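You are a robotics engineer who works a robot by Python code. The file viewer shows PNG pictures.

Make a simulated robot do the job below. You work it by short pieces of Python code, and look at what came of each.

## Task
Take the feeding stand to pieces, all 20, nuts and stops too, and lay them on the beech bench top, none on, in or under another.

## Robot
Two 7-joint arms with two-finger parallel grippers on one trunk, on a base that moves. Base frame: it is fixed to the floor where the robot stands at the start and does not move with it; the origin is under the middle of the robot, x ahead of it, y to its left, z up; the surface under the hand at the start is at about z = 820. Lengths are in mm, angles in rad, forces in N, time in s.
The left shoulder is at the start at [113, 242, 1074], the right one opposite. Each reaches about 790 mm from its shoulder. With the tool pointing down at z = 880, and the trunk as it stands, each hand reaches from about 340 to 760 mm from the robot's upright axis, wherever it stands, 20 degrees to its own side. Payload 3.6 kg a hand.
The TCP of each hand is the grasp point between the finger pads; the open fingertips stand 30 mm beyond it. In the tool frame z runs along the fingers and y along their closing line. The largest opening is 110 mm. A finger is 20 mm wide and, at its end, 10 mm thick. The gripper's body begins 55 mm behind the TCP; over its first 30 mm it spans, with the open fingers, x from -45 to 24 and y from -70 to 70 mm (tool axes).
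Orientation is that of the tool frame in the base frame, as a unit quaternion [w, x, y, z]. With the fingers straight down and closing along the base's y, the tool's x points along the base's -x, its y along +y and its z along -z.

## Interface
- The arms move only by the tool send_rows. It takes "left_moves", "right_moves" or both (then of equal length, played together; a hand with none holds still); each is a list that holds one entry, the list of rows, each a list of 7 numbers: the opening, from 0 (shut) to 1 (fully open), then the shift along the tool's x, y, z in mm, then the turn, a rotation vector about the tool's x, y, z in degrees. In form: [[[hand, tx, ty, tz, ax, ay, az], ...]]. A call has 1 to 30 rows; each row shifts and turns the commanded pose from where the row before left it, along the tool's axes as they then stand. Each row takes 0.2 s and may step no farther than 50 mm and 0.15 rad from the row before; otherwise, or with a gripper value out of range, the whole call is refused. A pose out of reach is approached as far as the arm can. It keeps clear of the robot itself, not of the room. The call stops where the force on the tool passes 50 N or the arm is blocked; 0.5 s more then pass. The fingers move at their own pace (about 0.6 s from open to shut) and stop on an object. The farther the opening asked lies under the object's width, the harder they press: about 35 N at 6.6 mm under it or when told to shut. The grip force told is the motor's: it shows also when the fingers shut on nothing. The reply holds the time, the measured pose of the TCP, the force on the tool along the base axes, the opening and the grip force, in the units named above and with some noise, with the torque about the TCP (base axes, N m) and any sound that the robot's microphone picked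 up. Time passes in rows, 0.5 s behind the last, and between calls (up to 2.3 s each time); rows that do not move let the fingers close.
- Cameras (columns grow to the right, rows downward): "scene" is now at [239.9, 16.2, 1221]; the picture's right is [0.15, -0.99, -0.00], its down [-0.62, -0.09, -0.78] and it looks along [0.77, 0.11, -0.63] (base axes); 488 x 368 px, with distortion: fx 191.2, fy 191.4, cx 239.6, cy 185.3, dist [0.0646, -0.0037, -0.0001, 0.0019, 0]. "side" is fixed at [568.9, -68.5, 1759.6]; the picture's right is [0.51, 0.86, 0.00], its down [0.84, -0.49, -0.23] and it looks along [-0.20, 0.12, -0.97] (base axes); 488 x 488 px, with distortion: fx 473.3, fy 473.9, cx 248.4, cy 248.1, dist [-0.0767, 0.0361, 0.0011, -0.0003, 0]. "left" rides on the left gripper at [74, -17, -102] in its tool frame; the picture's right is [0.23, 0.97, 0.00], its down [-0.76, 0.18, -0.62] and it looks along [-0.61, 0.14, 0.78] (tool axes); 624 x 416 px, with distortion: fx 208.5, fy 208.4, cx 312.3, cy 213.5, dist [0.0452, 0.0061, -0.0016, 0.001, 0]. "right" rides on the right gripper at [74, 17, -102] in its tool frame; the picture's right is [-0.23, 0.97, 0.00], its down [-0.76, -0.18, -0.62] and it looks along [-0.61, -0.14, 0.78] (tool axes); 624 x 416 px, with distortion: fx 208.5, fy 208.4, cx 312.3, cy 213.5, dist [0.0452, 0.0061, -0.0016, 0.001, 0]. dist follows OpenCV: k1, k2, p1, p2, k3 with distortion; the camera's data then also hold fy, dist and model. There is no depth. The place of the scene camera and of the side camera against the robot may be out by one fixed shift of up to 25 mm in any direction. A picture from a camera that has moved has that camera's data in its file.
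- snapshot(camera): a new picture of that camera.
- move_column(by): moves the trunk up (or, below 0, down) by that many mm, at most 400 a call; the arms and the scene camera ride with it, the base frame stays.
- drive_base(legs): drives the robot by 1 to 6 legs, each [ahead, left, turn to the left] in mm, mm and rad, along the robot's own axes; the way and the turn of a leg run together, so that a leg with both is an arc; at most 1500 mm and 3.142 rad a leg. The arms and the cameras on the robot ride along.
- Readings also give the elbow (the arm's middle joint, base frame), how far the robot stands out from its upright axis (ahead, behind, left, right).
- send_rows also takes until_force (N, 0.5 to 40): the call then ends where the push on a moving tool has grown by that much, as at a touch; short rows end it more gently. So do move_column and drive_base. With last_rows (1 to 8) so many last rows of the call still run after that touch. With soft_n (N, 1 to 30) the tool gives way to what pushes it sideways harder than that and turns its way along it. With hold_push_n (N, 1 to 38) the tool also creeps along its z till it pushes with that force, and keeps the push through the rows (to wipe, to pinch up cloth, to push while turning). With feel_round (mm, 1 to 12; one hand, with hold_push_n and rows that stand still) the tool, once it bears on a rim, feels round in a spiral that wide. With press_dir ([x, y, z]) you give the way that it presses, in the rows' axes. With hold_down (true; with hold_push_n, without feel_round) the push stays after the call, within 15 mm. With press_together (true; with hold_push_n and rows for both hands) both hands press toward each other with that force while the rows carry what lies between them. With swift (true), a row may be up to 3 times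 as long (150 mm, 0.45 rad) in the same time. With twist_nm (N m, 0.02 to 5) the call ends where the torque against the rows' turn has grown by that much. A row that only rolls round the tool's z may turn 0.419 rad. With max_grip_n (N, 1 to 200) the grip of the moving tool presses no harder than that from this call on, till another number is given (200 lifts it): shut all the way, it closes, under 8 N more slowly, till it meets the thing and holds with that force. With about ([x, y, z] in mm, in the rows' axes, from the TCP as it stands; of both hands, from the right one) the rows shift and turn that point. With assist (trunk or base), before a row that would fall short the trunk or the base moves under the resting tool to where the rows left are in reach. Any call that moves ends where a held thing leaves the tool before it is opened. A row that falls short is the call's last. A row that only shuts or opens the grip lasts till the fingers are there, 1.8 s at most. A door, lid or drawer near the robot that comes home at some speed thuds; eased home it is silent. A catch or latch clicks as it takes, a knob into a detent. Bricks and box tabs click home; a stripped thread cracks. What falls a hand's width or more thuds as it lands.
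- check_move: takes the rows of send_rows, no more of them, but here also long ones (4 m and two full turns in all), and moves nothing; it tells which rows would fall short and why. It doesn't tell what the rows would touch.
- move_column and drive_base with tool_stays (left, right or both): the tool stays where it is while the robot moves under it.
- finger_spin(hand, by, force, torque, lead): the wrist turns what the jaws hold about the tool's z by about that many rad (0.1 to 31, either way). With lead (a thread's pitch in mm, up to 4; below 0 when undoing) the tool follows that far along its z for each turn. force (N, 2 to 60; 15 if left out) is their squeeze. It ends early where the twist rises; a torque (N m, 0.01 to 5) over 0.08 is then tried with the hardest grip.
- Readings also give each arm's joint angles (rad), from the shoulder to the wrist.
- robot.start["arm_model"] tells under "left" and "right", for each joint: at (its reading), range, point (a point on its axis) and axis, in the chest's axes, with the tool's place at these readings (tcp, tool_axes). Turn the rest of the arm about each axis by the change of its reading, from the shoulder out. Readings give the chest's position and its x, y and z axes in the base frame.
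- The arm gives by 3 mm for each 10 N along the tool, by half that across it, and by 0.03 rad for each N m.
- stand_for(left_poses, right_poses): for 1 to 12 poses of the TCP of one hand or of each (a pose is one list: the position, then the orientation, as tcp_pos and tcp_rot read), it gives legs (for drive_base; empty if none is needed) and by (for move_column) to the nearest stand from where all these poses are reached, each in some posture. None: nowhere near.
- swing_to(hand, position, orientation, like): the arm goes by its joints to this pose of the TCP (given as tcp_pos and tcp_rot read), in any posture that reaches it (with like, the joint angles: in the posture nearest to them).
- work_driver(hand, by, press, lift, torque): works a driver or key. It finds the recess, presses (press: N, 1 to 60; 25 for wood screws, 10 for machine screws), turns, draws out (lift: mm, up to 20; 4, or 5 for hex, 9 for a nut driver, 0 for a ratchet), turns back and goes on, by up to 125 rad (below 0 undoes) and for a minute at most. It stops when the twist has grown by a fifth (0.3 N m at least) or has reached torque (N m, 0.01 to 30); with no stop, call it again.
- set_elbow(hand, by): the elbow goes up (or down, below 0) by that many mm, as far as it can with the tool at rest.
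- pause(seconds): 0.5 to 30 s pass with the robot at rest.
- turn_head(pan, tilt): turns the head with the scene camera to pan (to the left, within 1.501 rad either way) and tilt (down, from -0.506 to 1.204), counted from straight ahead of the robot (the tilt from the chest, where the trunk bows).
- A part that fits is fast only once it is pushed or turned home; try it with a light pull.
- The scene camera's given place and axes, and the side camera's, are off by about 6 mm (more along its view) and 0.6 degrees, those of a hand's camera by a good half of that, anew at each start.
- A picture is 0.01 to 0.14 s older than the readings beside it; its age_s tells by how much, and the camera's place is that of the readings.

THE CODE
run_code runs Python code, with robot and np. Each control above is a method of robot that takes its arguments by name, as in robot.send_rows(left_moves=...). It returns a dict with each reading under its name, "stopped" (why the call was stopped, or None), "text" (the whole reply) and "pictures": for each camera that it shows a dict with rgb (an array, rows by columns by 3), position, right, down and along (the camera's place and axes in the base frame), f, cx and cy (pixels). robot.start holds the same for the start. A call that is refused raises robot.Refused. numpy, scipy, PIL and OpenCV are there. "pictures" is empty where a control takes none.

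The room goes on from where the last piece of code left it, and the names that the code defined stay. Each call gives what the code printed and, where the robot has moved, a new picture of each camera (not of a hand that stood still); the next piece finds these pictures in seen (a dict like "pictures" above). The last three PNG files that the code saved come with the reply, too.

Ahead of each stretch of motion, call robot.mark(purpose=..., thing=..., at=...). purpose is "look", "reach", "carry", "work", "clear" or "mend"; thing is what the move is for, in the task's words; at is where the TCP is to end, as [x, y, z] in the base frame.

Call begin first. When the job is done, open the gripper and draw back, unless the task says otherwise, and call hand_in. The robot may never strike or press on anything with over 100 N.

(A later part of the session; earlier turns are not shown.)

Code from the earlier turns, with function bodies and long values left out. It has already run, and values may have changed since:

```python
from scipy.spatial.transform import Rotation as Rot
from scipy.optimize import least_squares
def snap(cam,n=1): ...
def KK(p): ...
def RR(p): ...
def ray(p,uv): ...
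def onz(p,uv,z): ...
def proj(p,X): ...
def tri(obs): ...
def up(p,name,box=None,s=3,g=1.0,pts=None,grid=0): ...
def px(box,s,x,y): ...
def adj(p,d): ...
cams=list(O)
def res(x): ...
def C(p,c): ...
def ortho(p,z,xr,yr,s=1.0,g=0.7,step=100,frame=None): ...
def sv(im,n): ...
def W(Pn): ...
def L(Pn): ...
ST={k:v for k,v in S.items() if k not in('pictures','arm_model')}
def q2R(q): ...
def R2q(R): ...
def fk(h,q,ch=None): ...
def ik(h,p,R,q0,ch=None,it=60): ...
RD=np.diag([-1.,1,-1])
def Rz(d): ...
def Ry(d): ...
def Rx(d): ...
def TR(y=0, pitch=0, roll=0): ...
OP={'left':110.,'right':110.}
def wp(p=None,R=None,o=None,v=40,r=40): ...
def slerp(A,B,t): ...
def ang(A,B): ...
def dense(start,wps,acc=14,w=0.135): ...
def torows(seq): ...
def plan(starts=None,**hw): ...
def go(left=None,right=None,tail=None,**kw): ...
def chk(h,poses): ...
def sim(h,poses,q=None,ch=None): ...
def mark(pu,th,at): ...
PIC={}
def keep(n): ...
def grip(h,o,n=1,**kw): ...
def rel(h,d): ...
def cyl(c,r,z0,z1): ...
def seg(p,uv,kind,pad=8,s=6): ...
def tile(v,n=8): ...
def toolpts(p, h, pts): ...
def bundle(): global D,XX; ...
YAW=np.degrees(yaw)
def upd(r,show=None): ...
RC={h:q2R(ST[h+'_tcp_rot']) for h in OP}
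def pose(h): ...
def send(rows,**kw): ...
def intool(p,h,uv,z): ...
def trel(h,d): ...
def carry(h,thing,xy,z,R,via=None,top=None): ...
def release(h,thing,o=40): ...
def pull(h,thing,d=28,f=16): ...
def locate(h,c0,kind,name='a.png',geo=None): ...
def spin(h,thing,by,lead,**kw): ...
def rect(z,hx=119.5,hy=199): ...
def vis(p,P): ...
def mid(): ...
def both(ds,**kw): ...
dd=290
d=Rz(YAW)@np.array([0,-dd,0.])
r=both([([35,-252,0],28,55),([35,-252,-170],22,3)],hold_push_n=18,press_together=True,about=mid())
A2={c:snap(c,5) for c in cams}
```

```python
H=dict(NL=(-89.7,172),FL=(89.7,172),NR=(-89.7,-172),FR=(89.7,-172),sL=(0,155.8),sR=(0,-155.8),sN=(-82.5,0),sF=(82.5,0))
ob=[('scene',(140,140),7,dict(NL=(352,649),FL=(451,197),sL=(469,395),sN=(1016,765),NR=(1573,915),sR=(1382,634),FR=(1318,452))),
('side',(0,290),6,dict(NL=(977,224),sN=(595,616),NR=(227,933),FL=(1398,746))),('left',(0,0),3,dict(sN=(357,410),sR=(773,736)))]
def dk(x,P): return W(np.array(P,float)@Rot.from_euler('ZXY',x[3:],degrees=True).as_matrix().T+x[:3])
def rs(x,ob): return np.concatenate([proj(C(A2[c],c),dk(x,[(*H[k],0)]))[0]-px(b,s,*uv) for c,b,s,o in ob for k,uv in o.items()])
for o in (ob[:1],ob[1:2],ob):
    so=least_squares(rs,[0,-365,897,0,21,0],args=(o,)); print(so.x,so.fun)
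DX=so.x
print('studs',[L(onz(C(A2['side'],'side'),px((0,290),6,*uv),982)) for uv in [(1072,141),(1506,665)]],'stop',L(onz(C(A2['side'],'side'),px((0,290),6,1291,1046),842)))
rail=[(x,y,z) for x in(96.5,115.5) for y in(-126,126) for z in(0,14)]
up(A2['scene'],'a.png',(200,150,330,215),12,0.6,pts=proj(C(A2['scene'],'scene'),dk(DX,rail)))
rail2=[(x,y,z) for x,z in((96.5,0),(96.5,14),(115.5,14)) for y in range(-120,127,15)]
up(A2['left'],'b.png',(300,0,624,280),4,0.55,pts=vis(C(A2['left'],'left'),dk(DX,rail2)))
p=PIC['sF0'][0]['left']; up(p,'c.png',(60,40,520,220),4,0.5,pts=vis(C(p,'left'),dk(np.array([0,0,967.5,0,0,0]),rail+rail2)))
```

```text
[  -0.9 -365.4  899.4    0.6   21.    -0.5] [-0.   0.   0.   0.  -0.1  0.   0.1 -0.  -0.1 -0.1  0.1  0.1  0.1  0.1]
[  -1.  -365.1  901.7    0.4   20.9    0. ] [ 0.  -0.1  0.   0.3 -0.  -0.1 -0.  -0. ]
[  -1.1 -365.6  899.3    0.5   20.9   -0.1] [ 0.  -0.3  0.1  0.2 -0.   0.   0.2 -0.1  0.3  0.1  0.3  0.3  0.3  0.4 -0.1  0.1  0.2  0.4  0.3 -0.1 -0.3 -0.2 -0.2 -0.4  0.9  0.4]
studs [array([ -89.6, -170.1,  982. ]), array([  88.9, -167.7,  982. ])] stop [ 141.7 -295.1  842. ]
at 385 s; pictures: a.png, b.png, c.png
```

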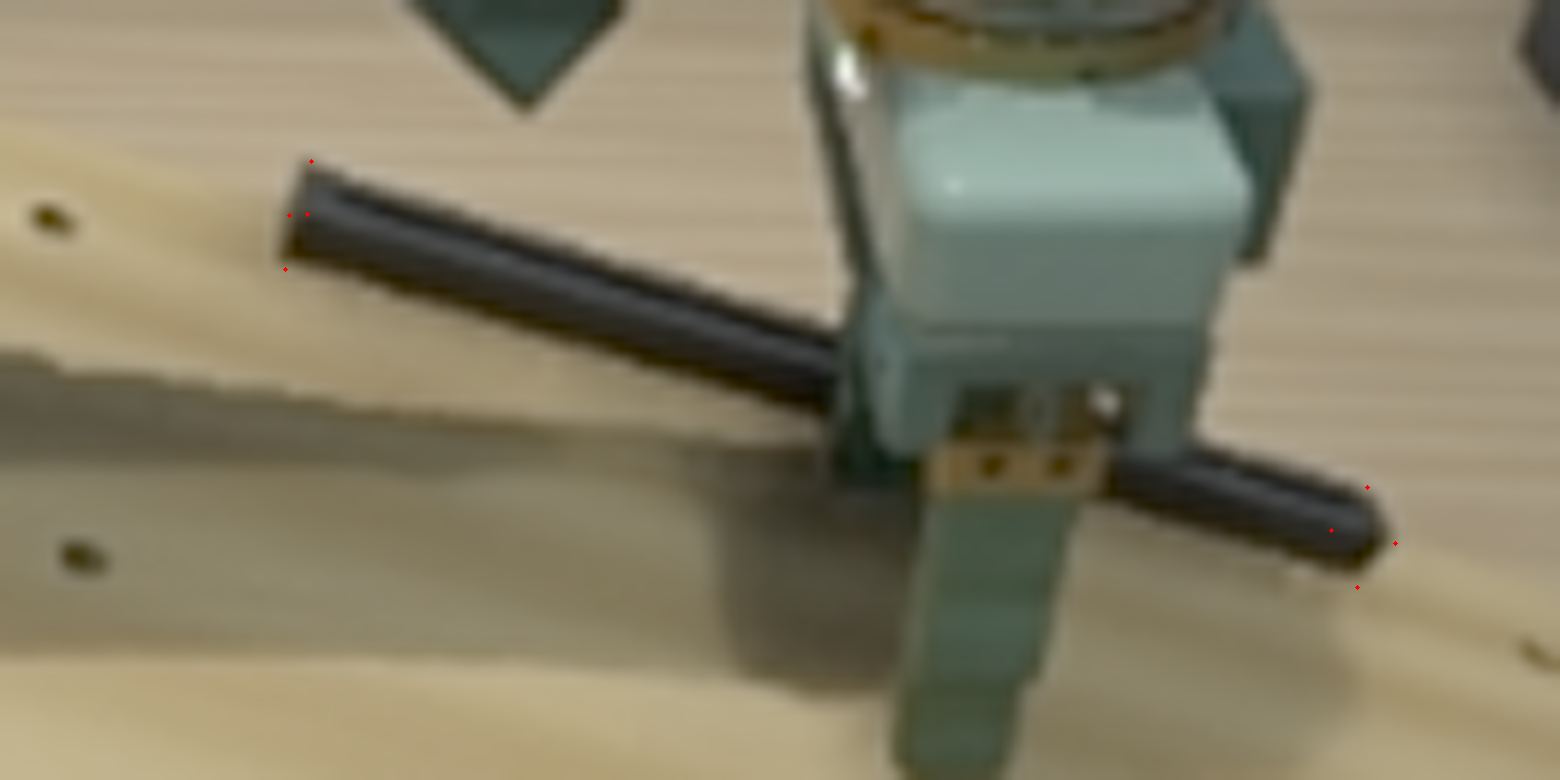

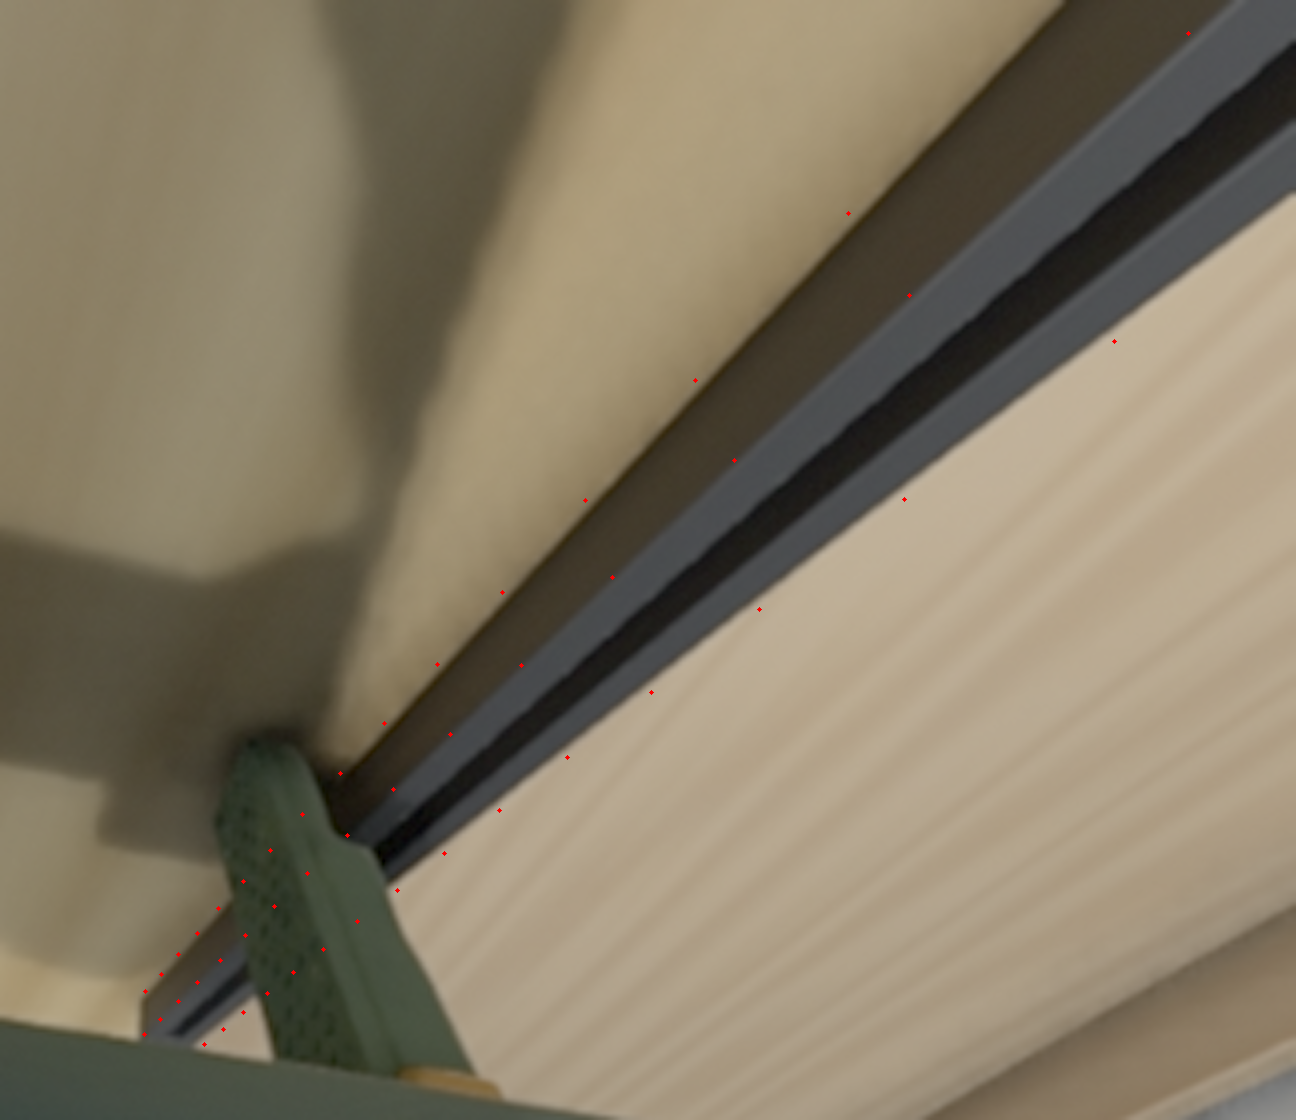

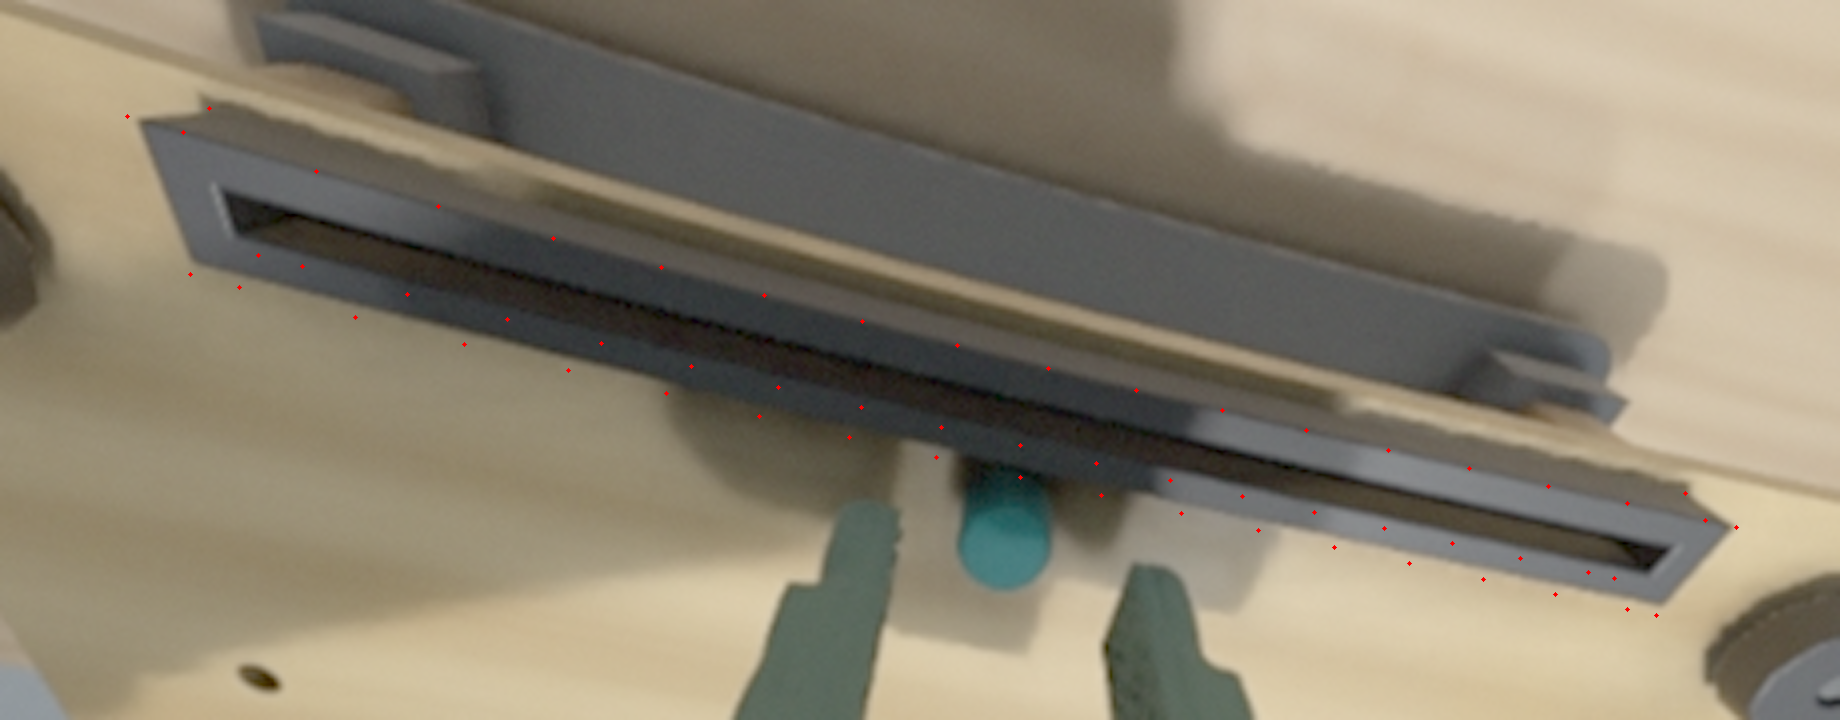

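```python
for h in RC: RC[h]=q2R(ST[h+'_tcp_rot'])
def dkR(x): return Rz(YAW)@Rot.from_euler('ZXY',x[3:],degrees=True).as_matrix()@Rz(-90)@RD
G=np.array([106.5,108,31.5])
sFL=onz(C(A2['side'],'side'),(405.6,264.3),982); print(L(sFL))
rows,seq=plan(left=[wp(rel('left',[0,0,118]),v=35,r=50),wp(W([89,173,1050]),TR(270),46,v=42,r=22),wp(W([89,173,1020]),v=14)],
  right=[wp(rel('right',[10,90,80]),v=25,r=50),wp(dk(DX,G+[0,0,50]),dkR(DX),42,v=35,r=20),wp(dk(DX,G+[0,0,6]),v=12)])
print(len(rows['left']),min(np.linalg.norm(a[0]-b[0]) for a,b in zip(seq['left'],seq['right'])))
t=robot.check_move(left_moves=[rows['left']],right_moves=[rows['right']])['text']; print(t)
if 'every row' in t:
    mark('mend','top board',dk(DX,G)); r=send(rows)
    p=snap('right',4); rail2=[(x,y,12) for x in(98,115.5) for y in range(20,127,15)]+[(*H[k],0) for k in H]
    up(p,'a.png',(60,20,460,260),4,0.5,pts=vis(C(p,'right'),dk(DX,rail2)))
```

```text
[ 89.7 168.1 982. ]
20 295.35060565191174
every row is in reach
left t 389.0 L [  86.3  173.2 1020.6] ypr [-90.   -0.1   0.1] F [0.3, -0.7, -0.2] T [0.0, -0.01, 0.03] open 45.9 grip 0.0 q [2.26, 1.19, -1.74, 1.28, -2.35, 2.34, 0.96]
right t 389.0 L [ 105.6 -277.3  973.3] ypr [-89.7 -20.8  -0. ] F [-0.5, 0.2, -0.4] T [-0.02, -0.02, 0.0] open 42.1 grip 0.1 q [1.97, -0.1, -1.55, 0.76, -1.73, 1.73, -1.41]
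  stopped: None ['stops so far: 1, the hardest at 61 N']
at 389 s; pictures: scene, right, left, side, a.png
```

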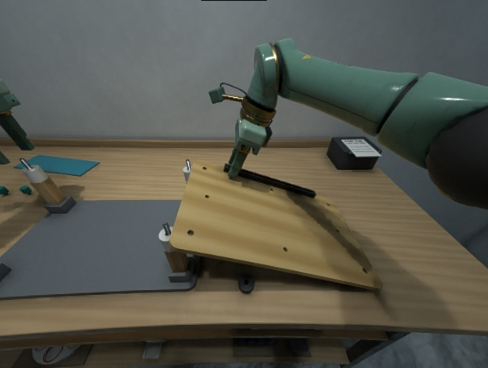

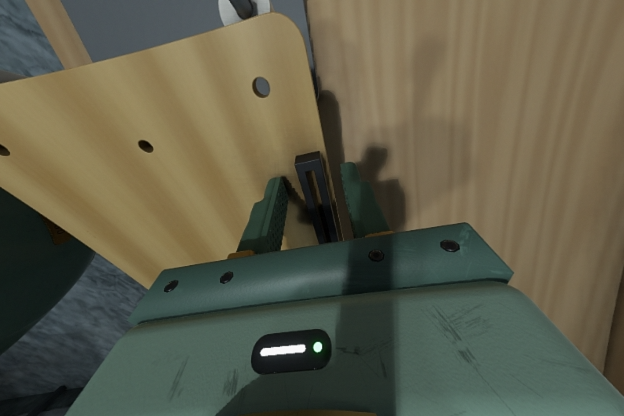

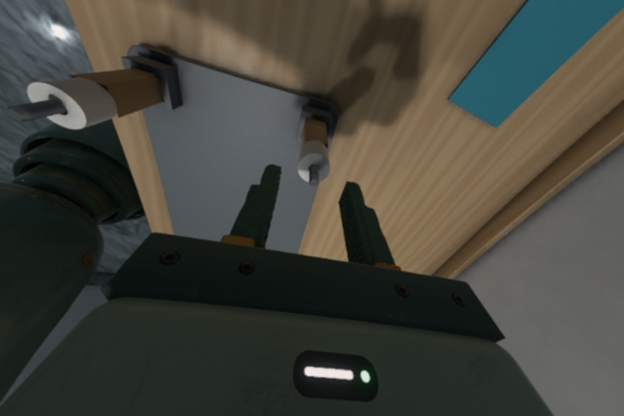

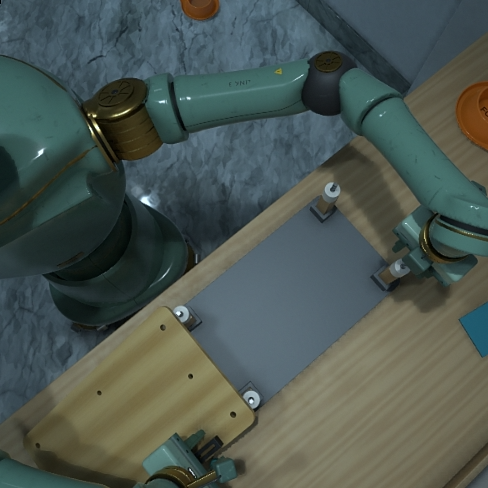

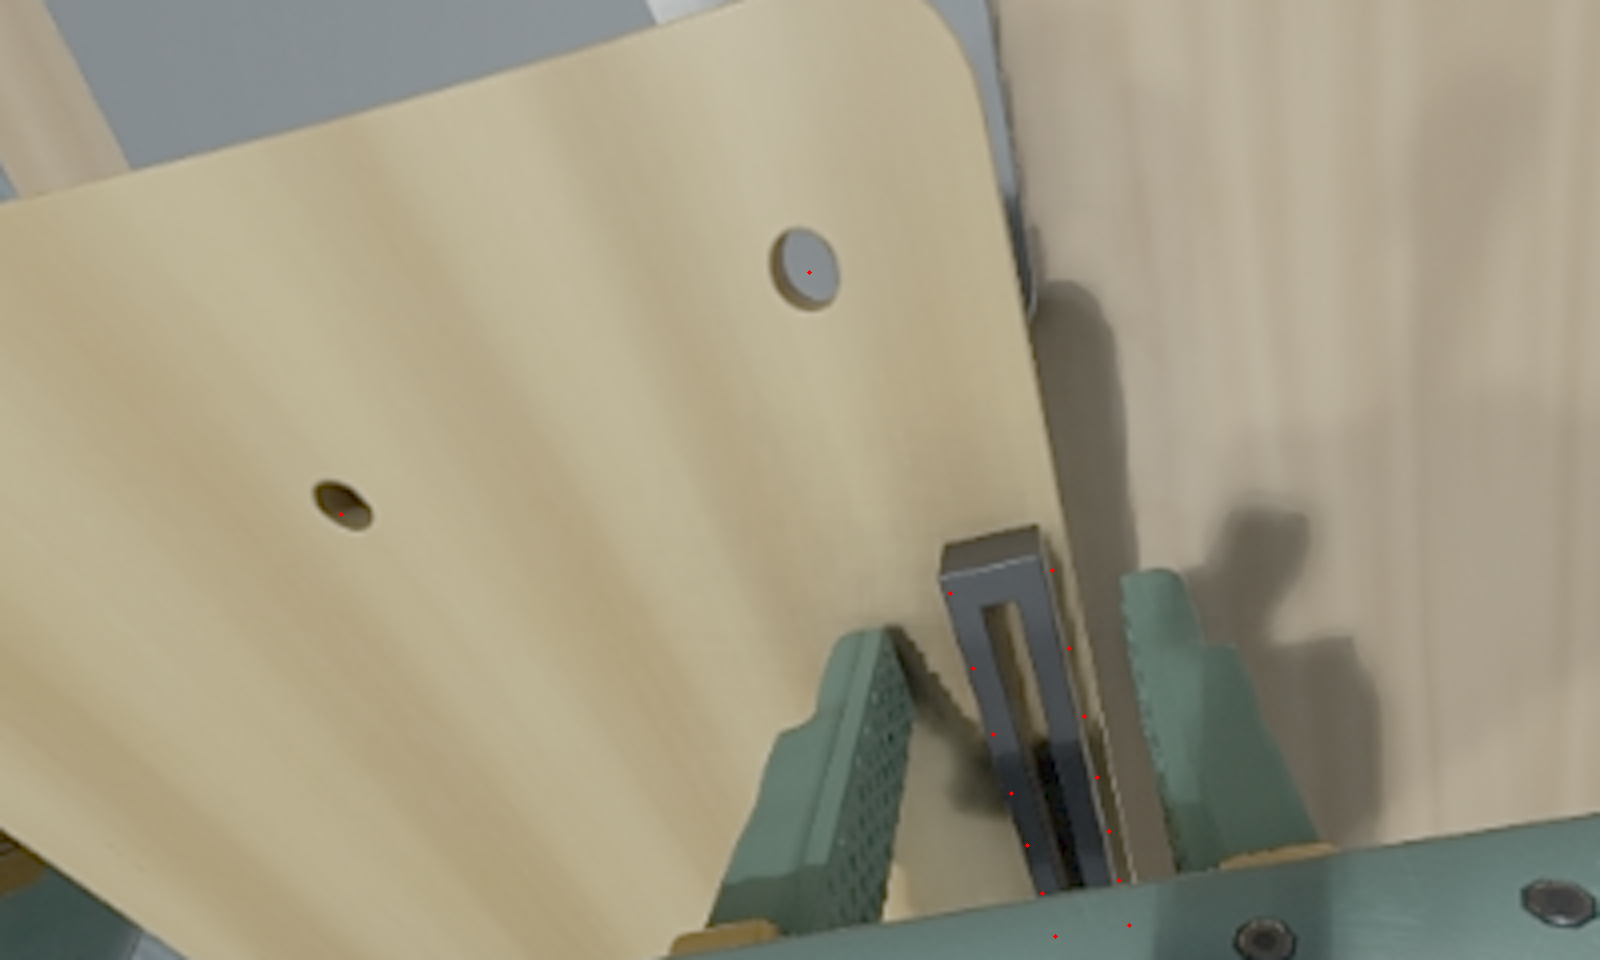

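```python
_u3=upd
def upd(r,show=None):
    r=dict(r); r['text']='\n'.join(l for l in r['text'].split('\n') if not l.startswith('stops so far: 1,')); return _u3(r,show)
e=intool(p,'right',px((60,20),4,1027,700),25); print(e)
r=go(right=[wp(trel('right',[0,e[1],10]),o=32,v=2)],until_force=2)
print(L(dk(DX,G)))
```

```text
[-8.8  0.7 25. ]
right t 390.7 L [ 104.8 -273.1  966.7] ypr [-89.5 -20.7   0.5] F [-0.7, 0.0, 0.2] T [0.0, -0.02, 0.01] open 32.0 grip 0.1 q [1.96, -0.1, -1.55, 0.77, -1.74, 1.71, -1.4]
  stopped: stopped in row 6 (right hand): the force on the tool changed by as much as was asked; the commanded pose now lies on the row's line, as far along as the tool got []
[ 104.7 -275.1  967.4]
at 391 s; pictures: scene, right, side
```

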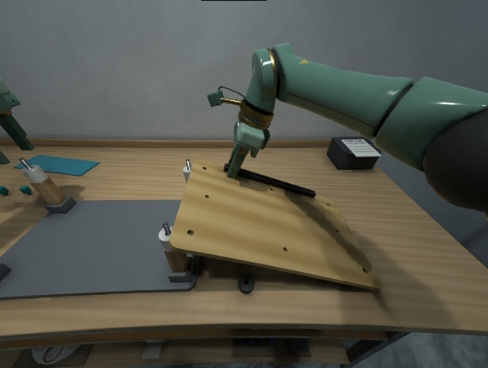

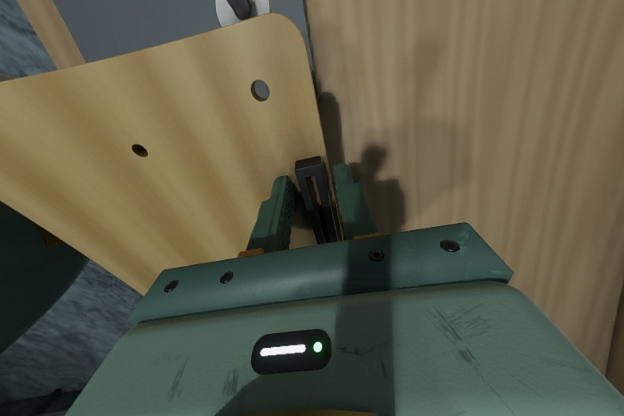

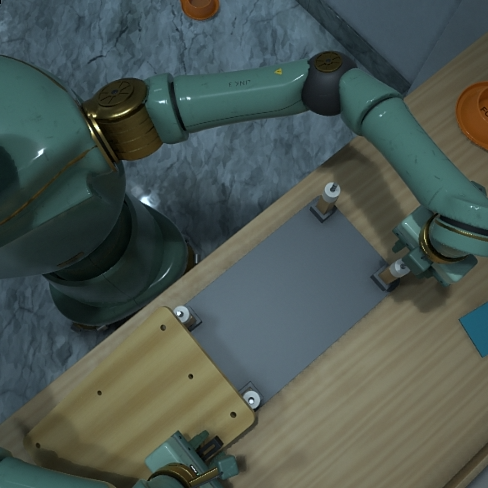

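```python
grip('right',0)
E0=dk(DX,[0,-199.5,-8]); ph,Rh=pose('right'); print(L(E0))
def dpose(dy,th,dx=0):
    Q=Rz(YAW+DX[3])@Rx(th-DX[4])@Rz(-YAW-DX[3])
    return E0+Rz(YAW)@np.array([dx,dy,0])+Q@(ph-E0),Q@Rh
r=go(right=[wp(*dpose(0,22.6),v=3)],until_force=10)
```

```text
right t 391.2 L [ 105.3 -275.1  966.2] ypr [-89.5 -20.6   0.3] F [1.0, -0.8, 0.3] T [-0.13, 0.02, 0.04] open 17.6 grip 35.2 q [1.96, -0.1, -1.56, 0.77, -1.74, 1.71, -1.4]
[   0.4 -549.1  820.7]
right t 392.4 L [ 104.7 -279.   974.6] ypr [-89.5 -22.2   0.5] F [-0.5, -0.4, -3.7] T [-0.19, -0.08, -0.04] open 17.6 grip 35.2 q [1.96, -0.07, -1.54, 0.8, -1.72, 1.7, -1.39]
at 392 s; pictures: scene, right, side
```

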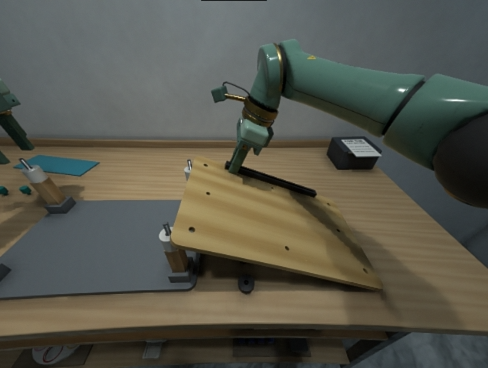

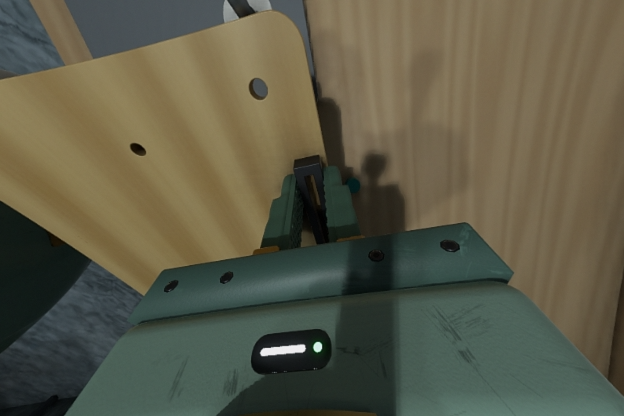

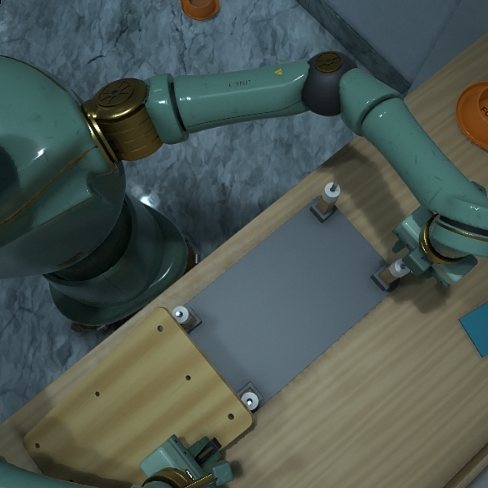

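```python
mark('mend','top board',dpose(-190,0)[0])
r=go(right=[wp(*dpose(-45,22.4),v=8,r=15),wp(*dpose(-120,17),v=9,r=20),wp(*dpose(-190,9),v=9)],until_force=12)
```

```text
right t 400.2 L [ 105.2 -440.6  906.1] ypr [-89.5  -9.2   0.4] F [0.1, 1.3, -3.2] T [-0.26, -0.03, -0.07] open 17.6 grip 34.7 q [1.93, 0.25, -1.71, 1.04, -1.82, 1.71, -1.5]
at 400 s; pictures: scene, right, side
```

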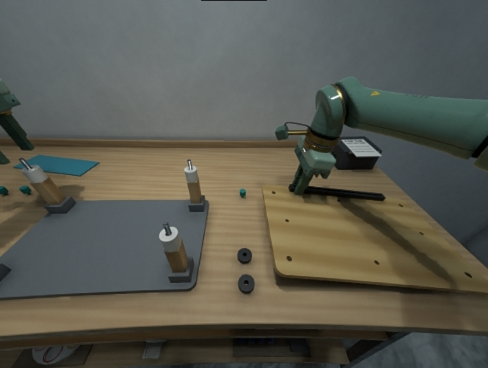

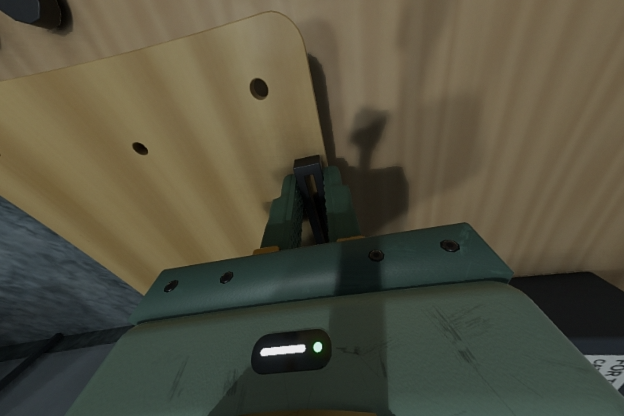

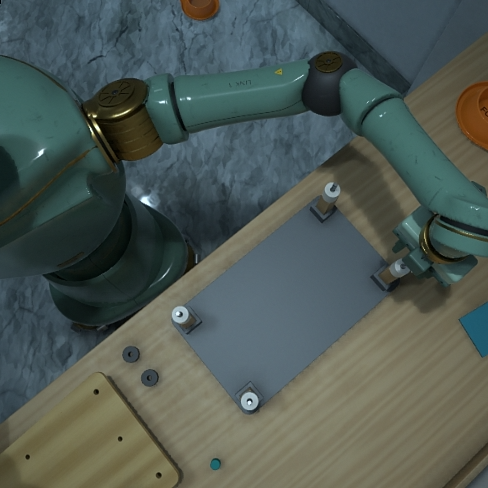

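```python
r=go(right=[wp(*dpose(-190,4.5),v=6,r=5),wp(*dpose(-190,1.5),v=5,r=3),wp(*dpose(-190,-0.8),v=2.5)],until_force=6)
p=snap('scene',3); sv(ortho(C(p,'scene'),828,(-220,300),(-850,300),1.3,frame=W,step=50),'a.png')
pl=snap('left',4); up(pl,'b.png',(0,30,380,210),5,0.6)
```

```text
right t 403.5 L [ 106.1 -431.   860.3] ypr [-89.4  -0.1  -0.1] F [0.0, -1.0, -2.6] T [0.07, 0.12, 0.12] open 17.6 grip 35.4 q [1.9, 0.15, -1.81, 0.99, -1.91, 1.7, -1.44]
  stopped: stopped in row 13 (right hand): the force on the tool changed by as much as was asked; the commanded pose now lies on the row's line, as far along as the tool got []
at 403 s; pictures: scene, right, side, a.png, b.png
```

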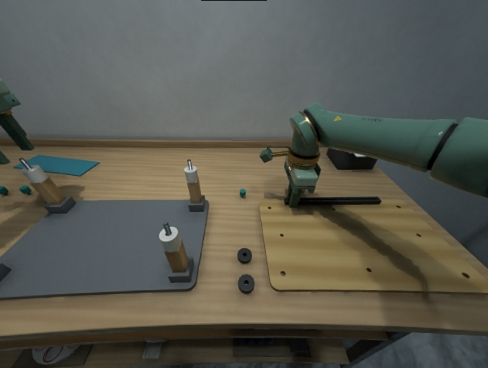

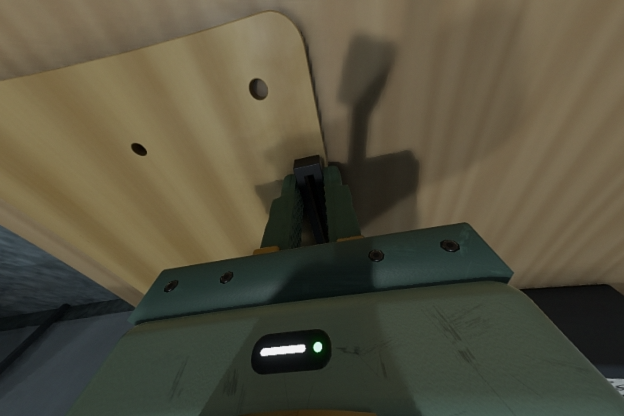

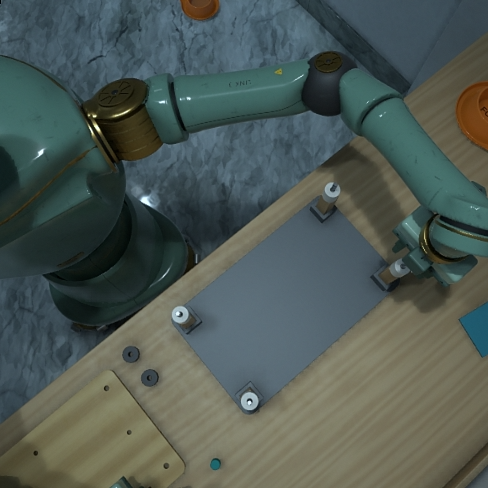

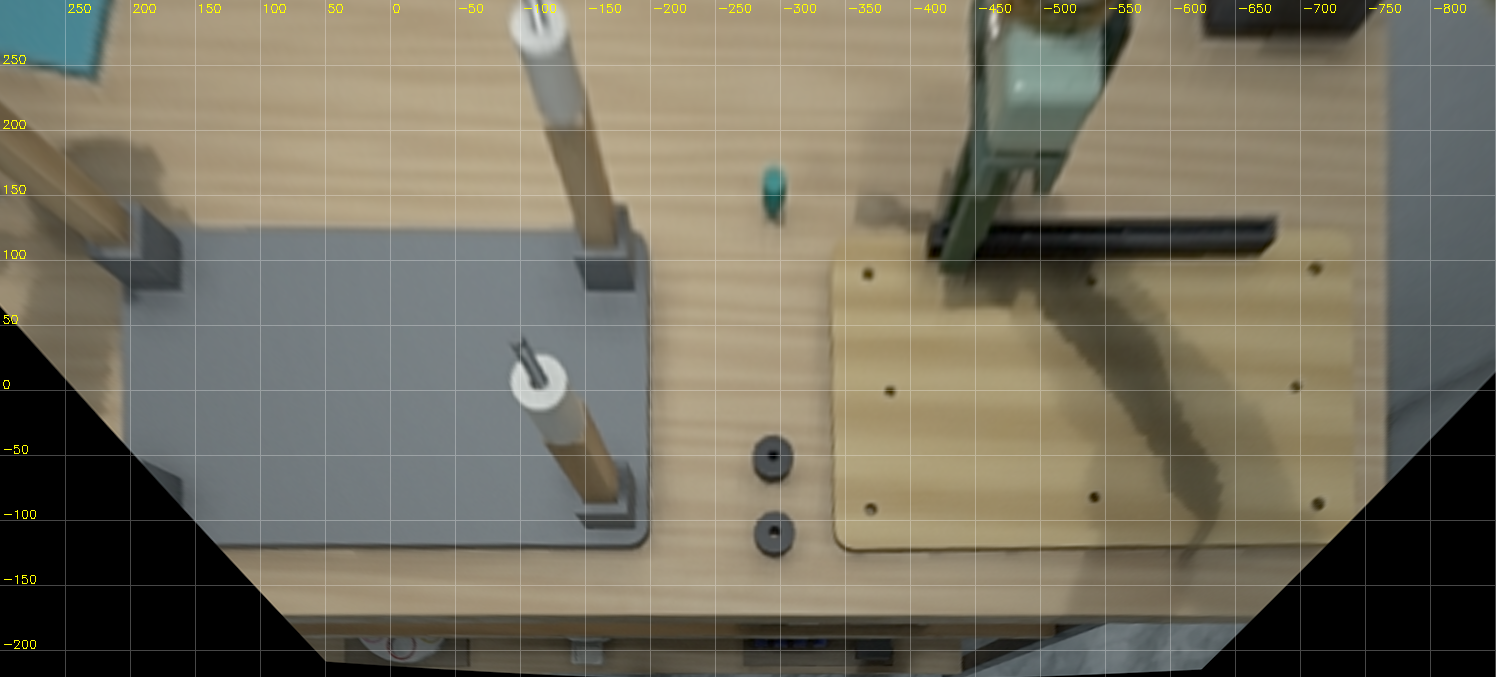

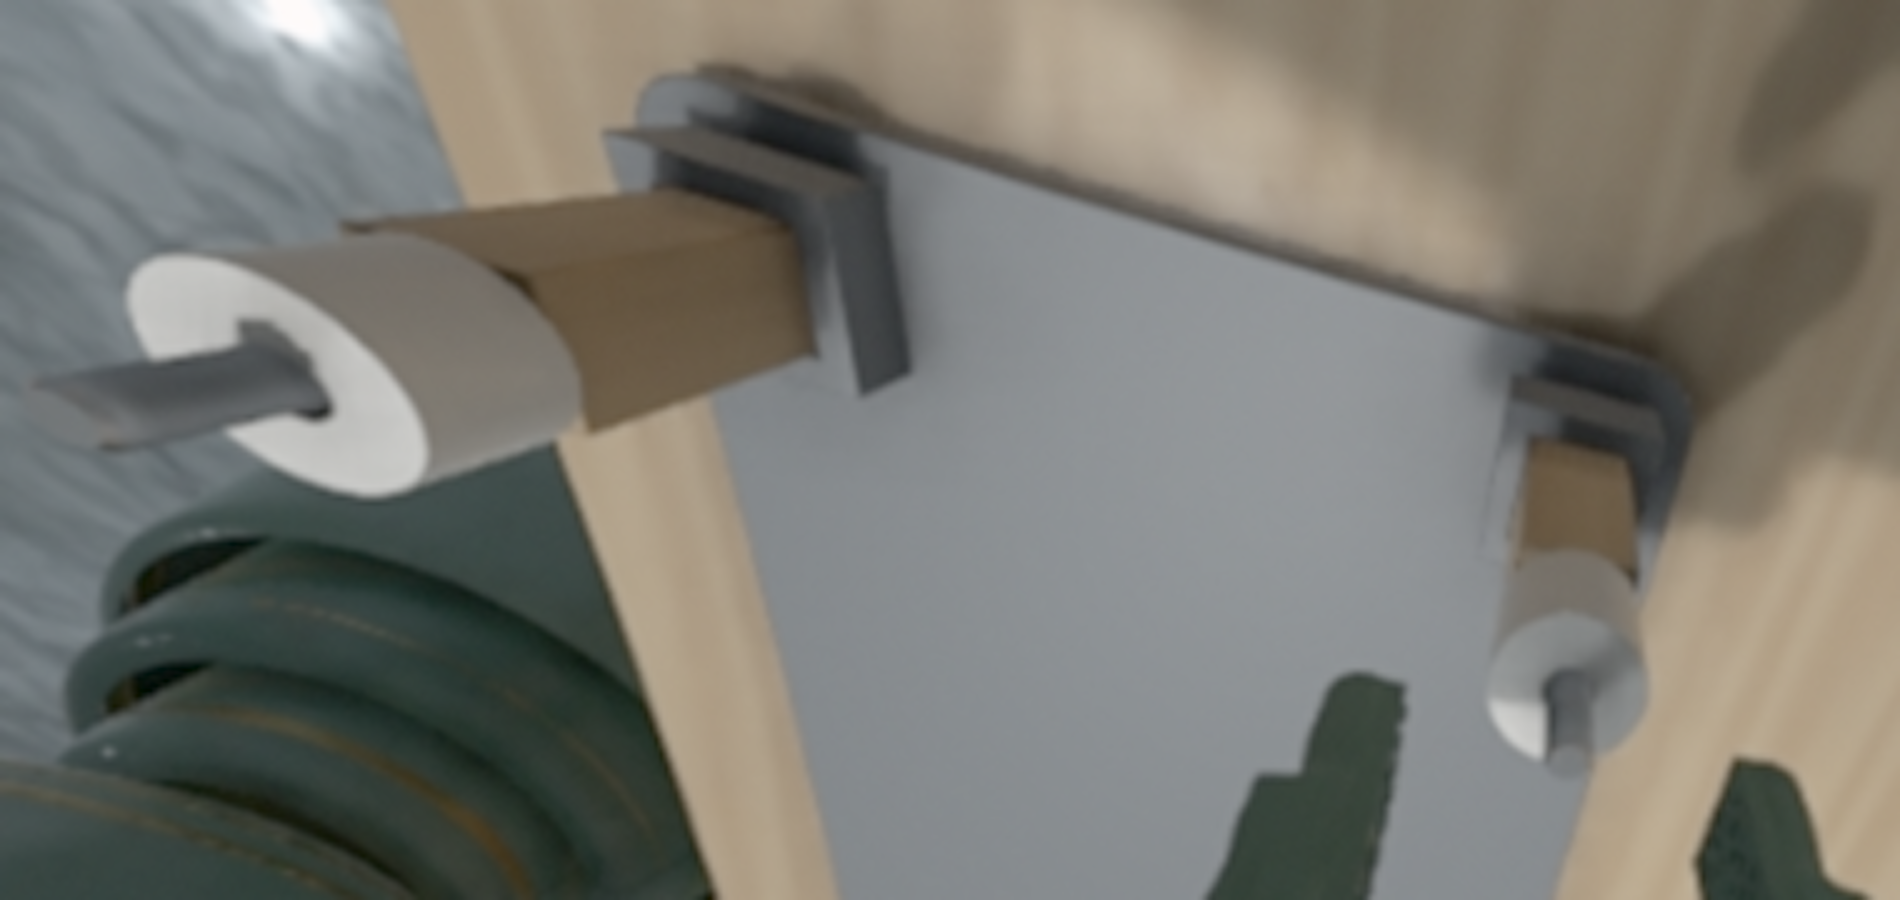

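```python
sd=snap('side',4)
for n,uv,z in [('FLsp',(1568,690),959.5),('FLst',(1570,762),982),('NLsp',(283,368),959.5),('NLst',(78,415),982)]: print(n,L(onz(C(pl,'left'),px((0,30),5,*uv),z)))
release('right','top board',44)
g=W([-89.6,-168.5,1020]); mark('reach','near right spacer',W([-89.6,-168.5,972]))
r=go(right=[wp(rel('right',[0,0,60]),v=30,r=30),wp(W([40,-350,1045]),v=40,r=70),wp(W([-89.6,-168.5,1048]),TR(-110),46,v=40,r=20),wp(g,v=14)])
pr=snap('right',4); pl=snap('left',4)
up(pr,'a.png',(240,90,400,220),7,0.6,pts=proj(C(pr,'right'),np.vstack([cyl(g,13,931,959.5)[::3],W([[-89.6,-168.5,982]])])))
up(pl,'b.png',(240,90,400,220),7,0.6,pts=proj(C(pl,'left'),np.vstack([cyl(W([88,176,0]),13,931,959.5)[::3],W([[88,176,982]])])))
```

```text
FLsp [ 90.1 172.6 959.5]
FLst [ 90.5 171.9 982. ]
NLsp [-86.4 174.9 959.5]
NLst [-87.8 173.4 982. ]
right t 404.6 L [ 105.8 -431.2  860.6] ypr [-89.3   0.3   0.2] F [-0.7, 0.1, 1.0] T [0.0, 0.01, 0.01] open 43.6 grip 0.0 q [1.9, 0.15, -1.81, 1.0, -1.91, 1.69, -1.43]
right t 408.1 L [ -89.3 -168.4 1021.9] ypr [-109.7    0.2   -0.3] F [0.6, 0.8, 0.2] T [0.0, 0.01, 0.01] open 46.7 grip 0.0 q [2.22, -0.27, -1.52, 1.3, -1.84, 1.97, -0.45]
at 408 s; pictures: scene, right, side, a.png, b.png
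```

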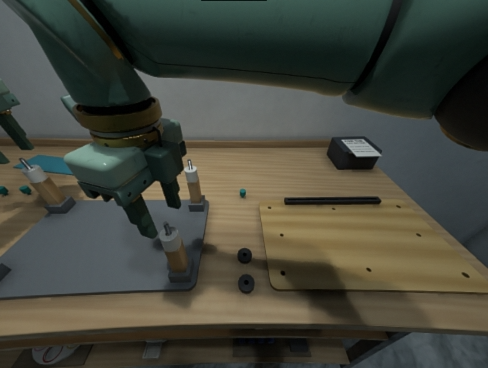

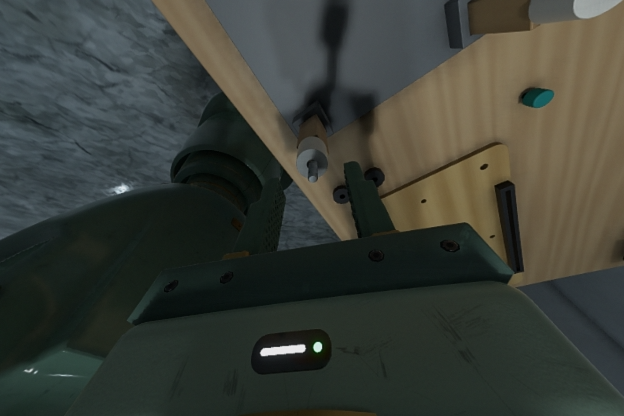

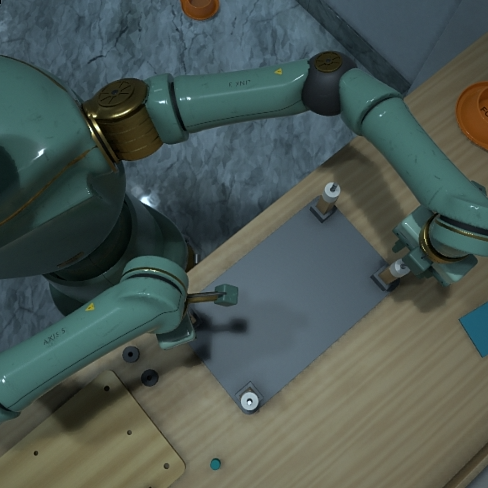

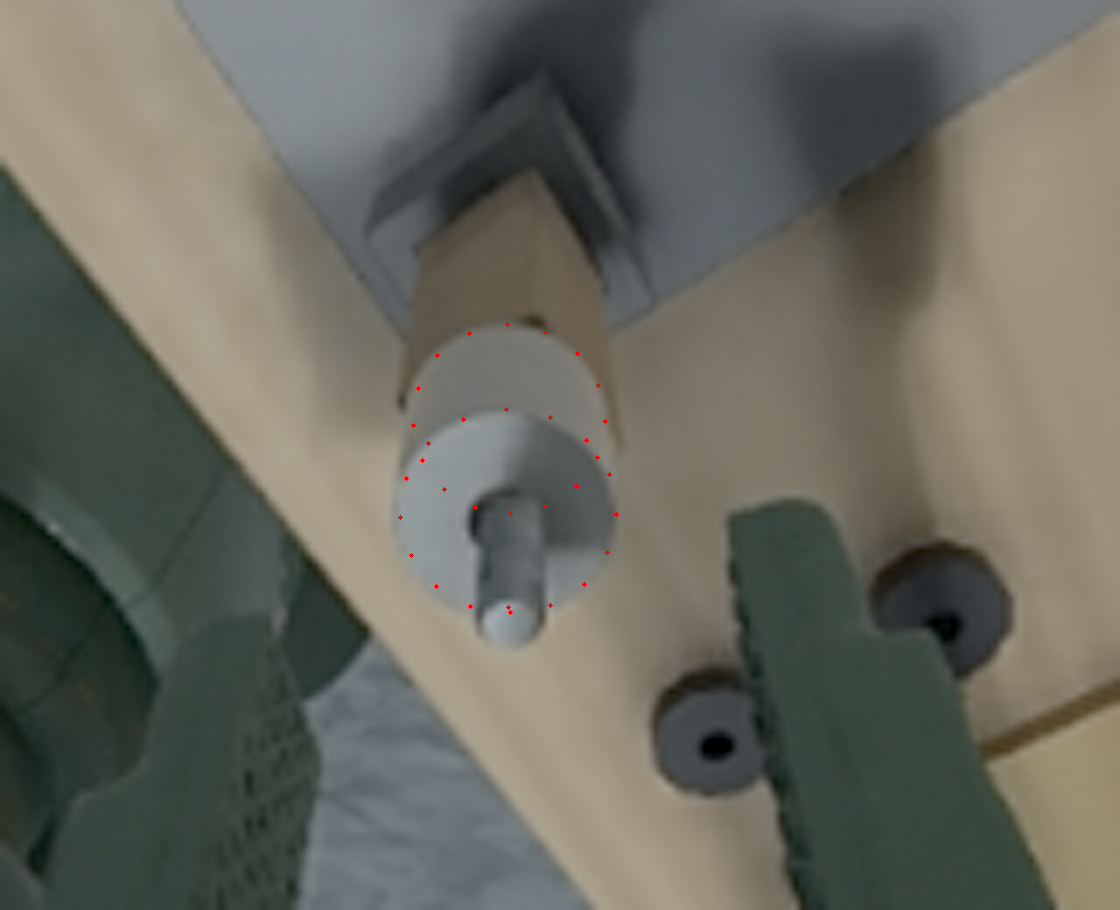

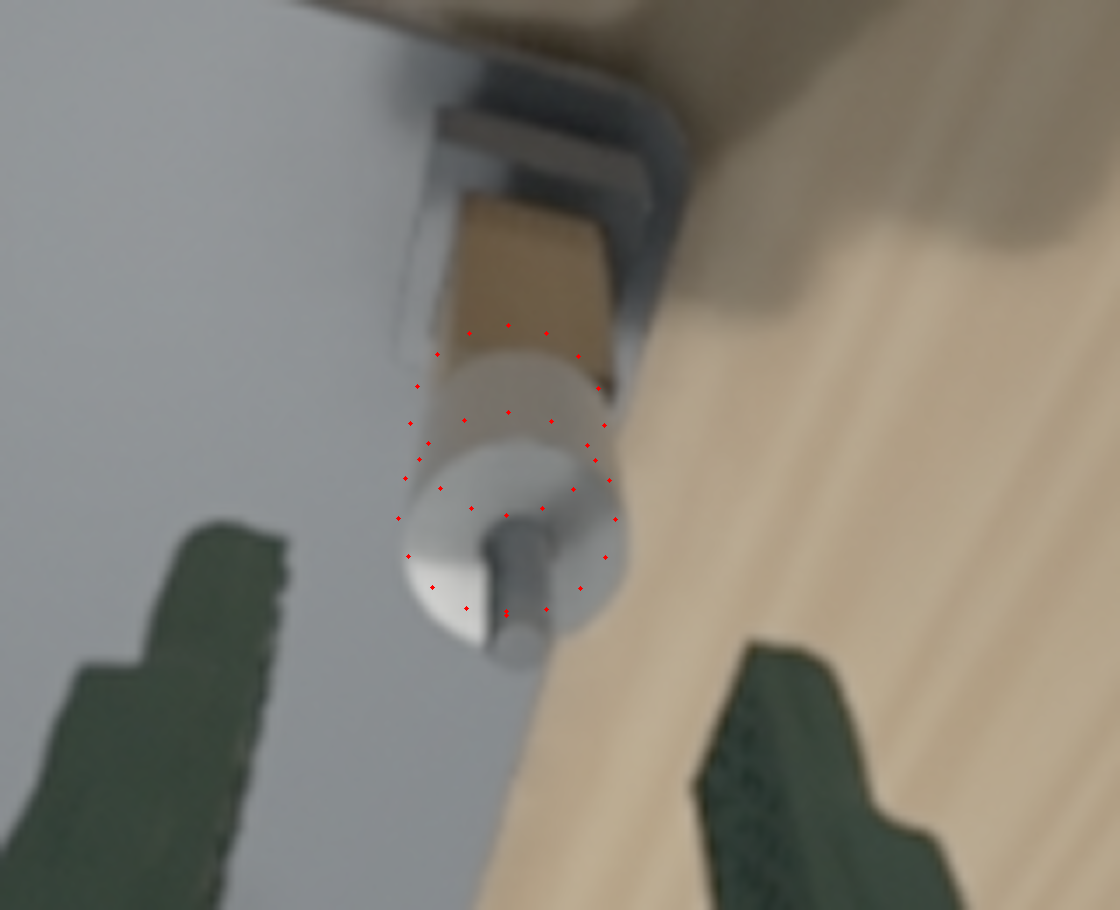

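```python
def spc(h,p,uv):
    T=toolpts(p,h,[(0,0,0)])[0]; X=onz(C(p,h),uv,959.5); print(h,'spacer',L(X)); 
    d=X-T; d[2]=972-(T[2]+pose(h)[0][2])/2
    return pose(h)[0]+d+(pose(h)[1]@np.array([0,-.7,0]) if h=='left' else 0)
gr=spc('right',pr,px((240,90),7,505,512)); gl=spc('left',pl,px((240,90),7,517,540))
mark('reach','near right spacer (right hand), far left spacer (left hand)',gr)
r=go(left=[wp(gl,o=40,v=12)],right=[wp(gr,o=40,v=12)],tail={'left':0,'right':0})
if not r['stopped']:
    mark('work','near right spacer (right hand), far left spacer (left hand)',rel('right',[0,0,66]))
    r=go(**{h:[wp(rel(h,[0,0,66]),v=5)] for h in OP},until_force=8)
```

```text
right spacer [ -89.7 -167.9  959.5]
left spacer [ 89.9 173.6 959.5]
left t 410.0 L [ 88.7 174.4 972.4] ypr [-90.   -0.   -0.3] F [-0.4, -0.2, 0.8] T [-0.01, 0.02, 0.0] open 26.9 grip 35.0 q [2.12, 1.23, -1.68, 1.34, -2.28, 2.18, 1.07]
right t 410.0 L [ -89.6 -166.1  972.1] ypr [-110.    -0.     0.2] F [-0.4, 0.5, 0.2] T [0.0, 0.0, 0.01] open 26.3 grip 35.0 q [2.13, -0.27, -1.58, 1.36, -1.88, 1.88, -0.36]
left t 413.5 L [  88.2  172.5 1040.1] ypr [-90.   -0.   -0.3] F [0.4, 0.2, -0.2] T [-0.02, 0.0, -0.05] open 26.9 grip 35.2 q [2.31, 1.16, -1.75, 1.24, -2.39, 2.4, 0.9]
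right t 413.5 L [ -89.1 -167.4 1038.8] ypr [-110.    -0.     0.2] F [0.5, 0.6, -0.8] T [0.05, -0.03, -0.01] open 26.3 grip 34.8 q [2.27, -0.28, -1.52, 1.26, -1.81, 1.99, -0.48]
at 414 s; pictures: scene, right, left, side
```

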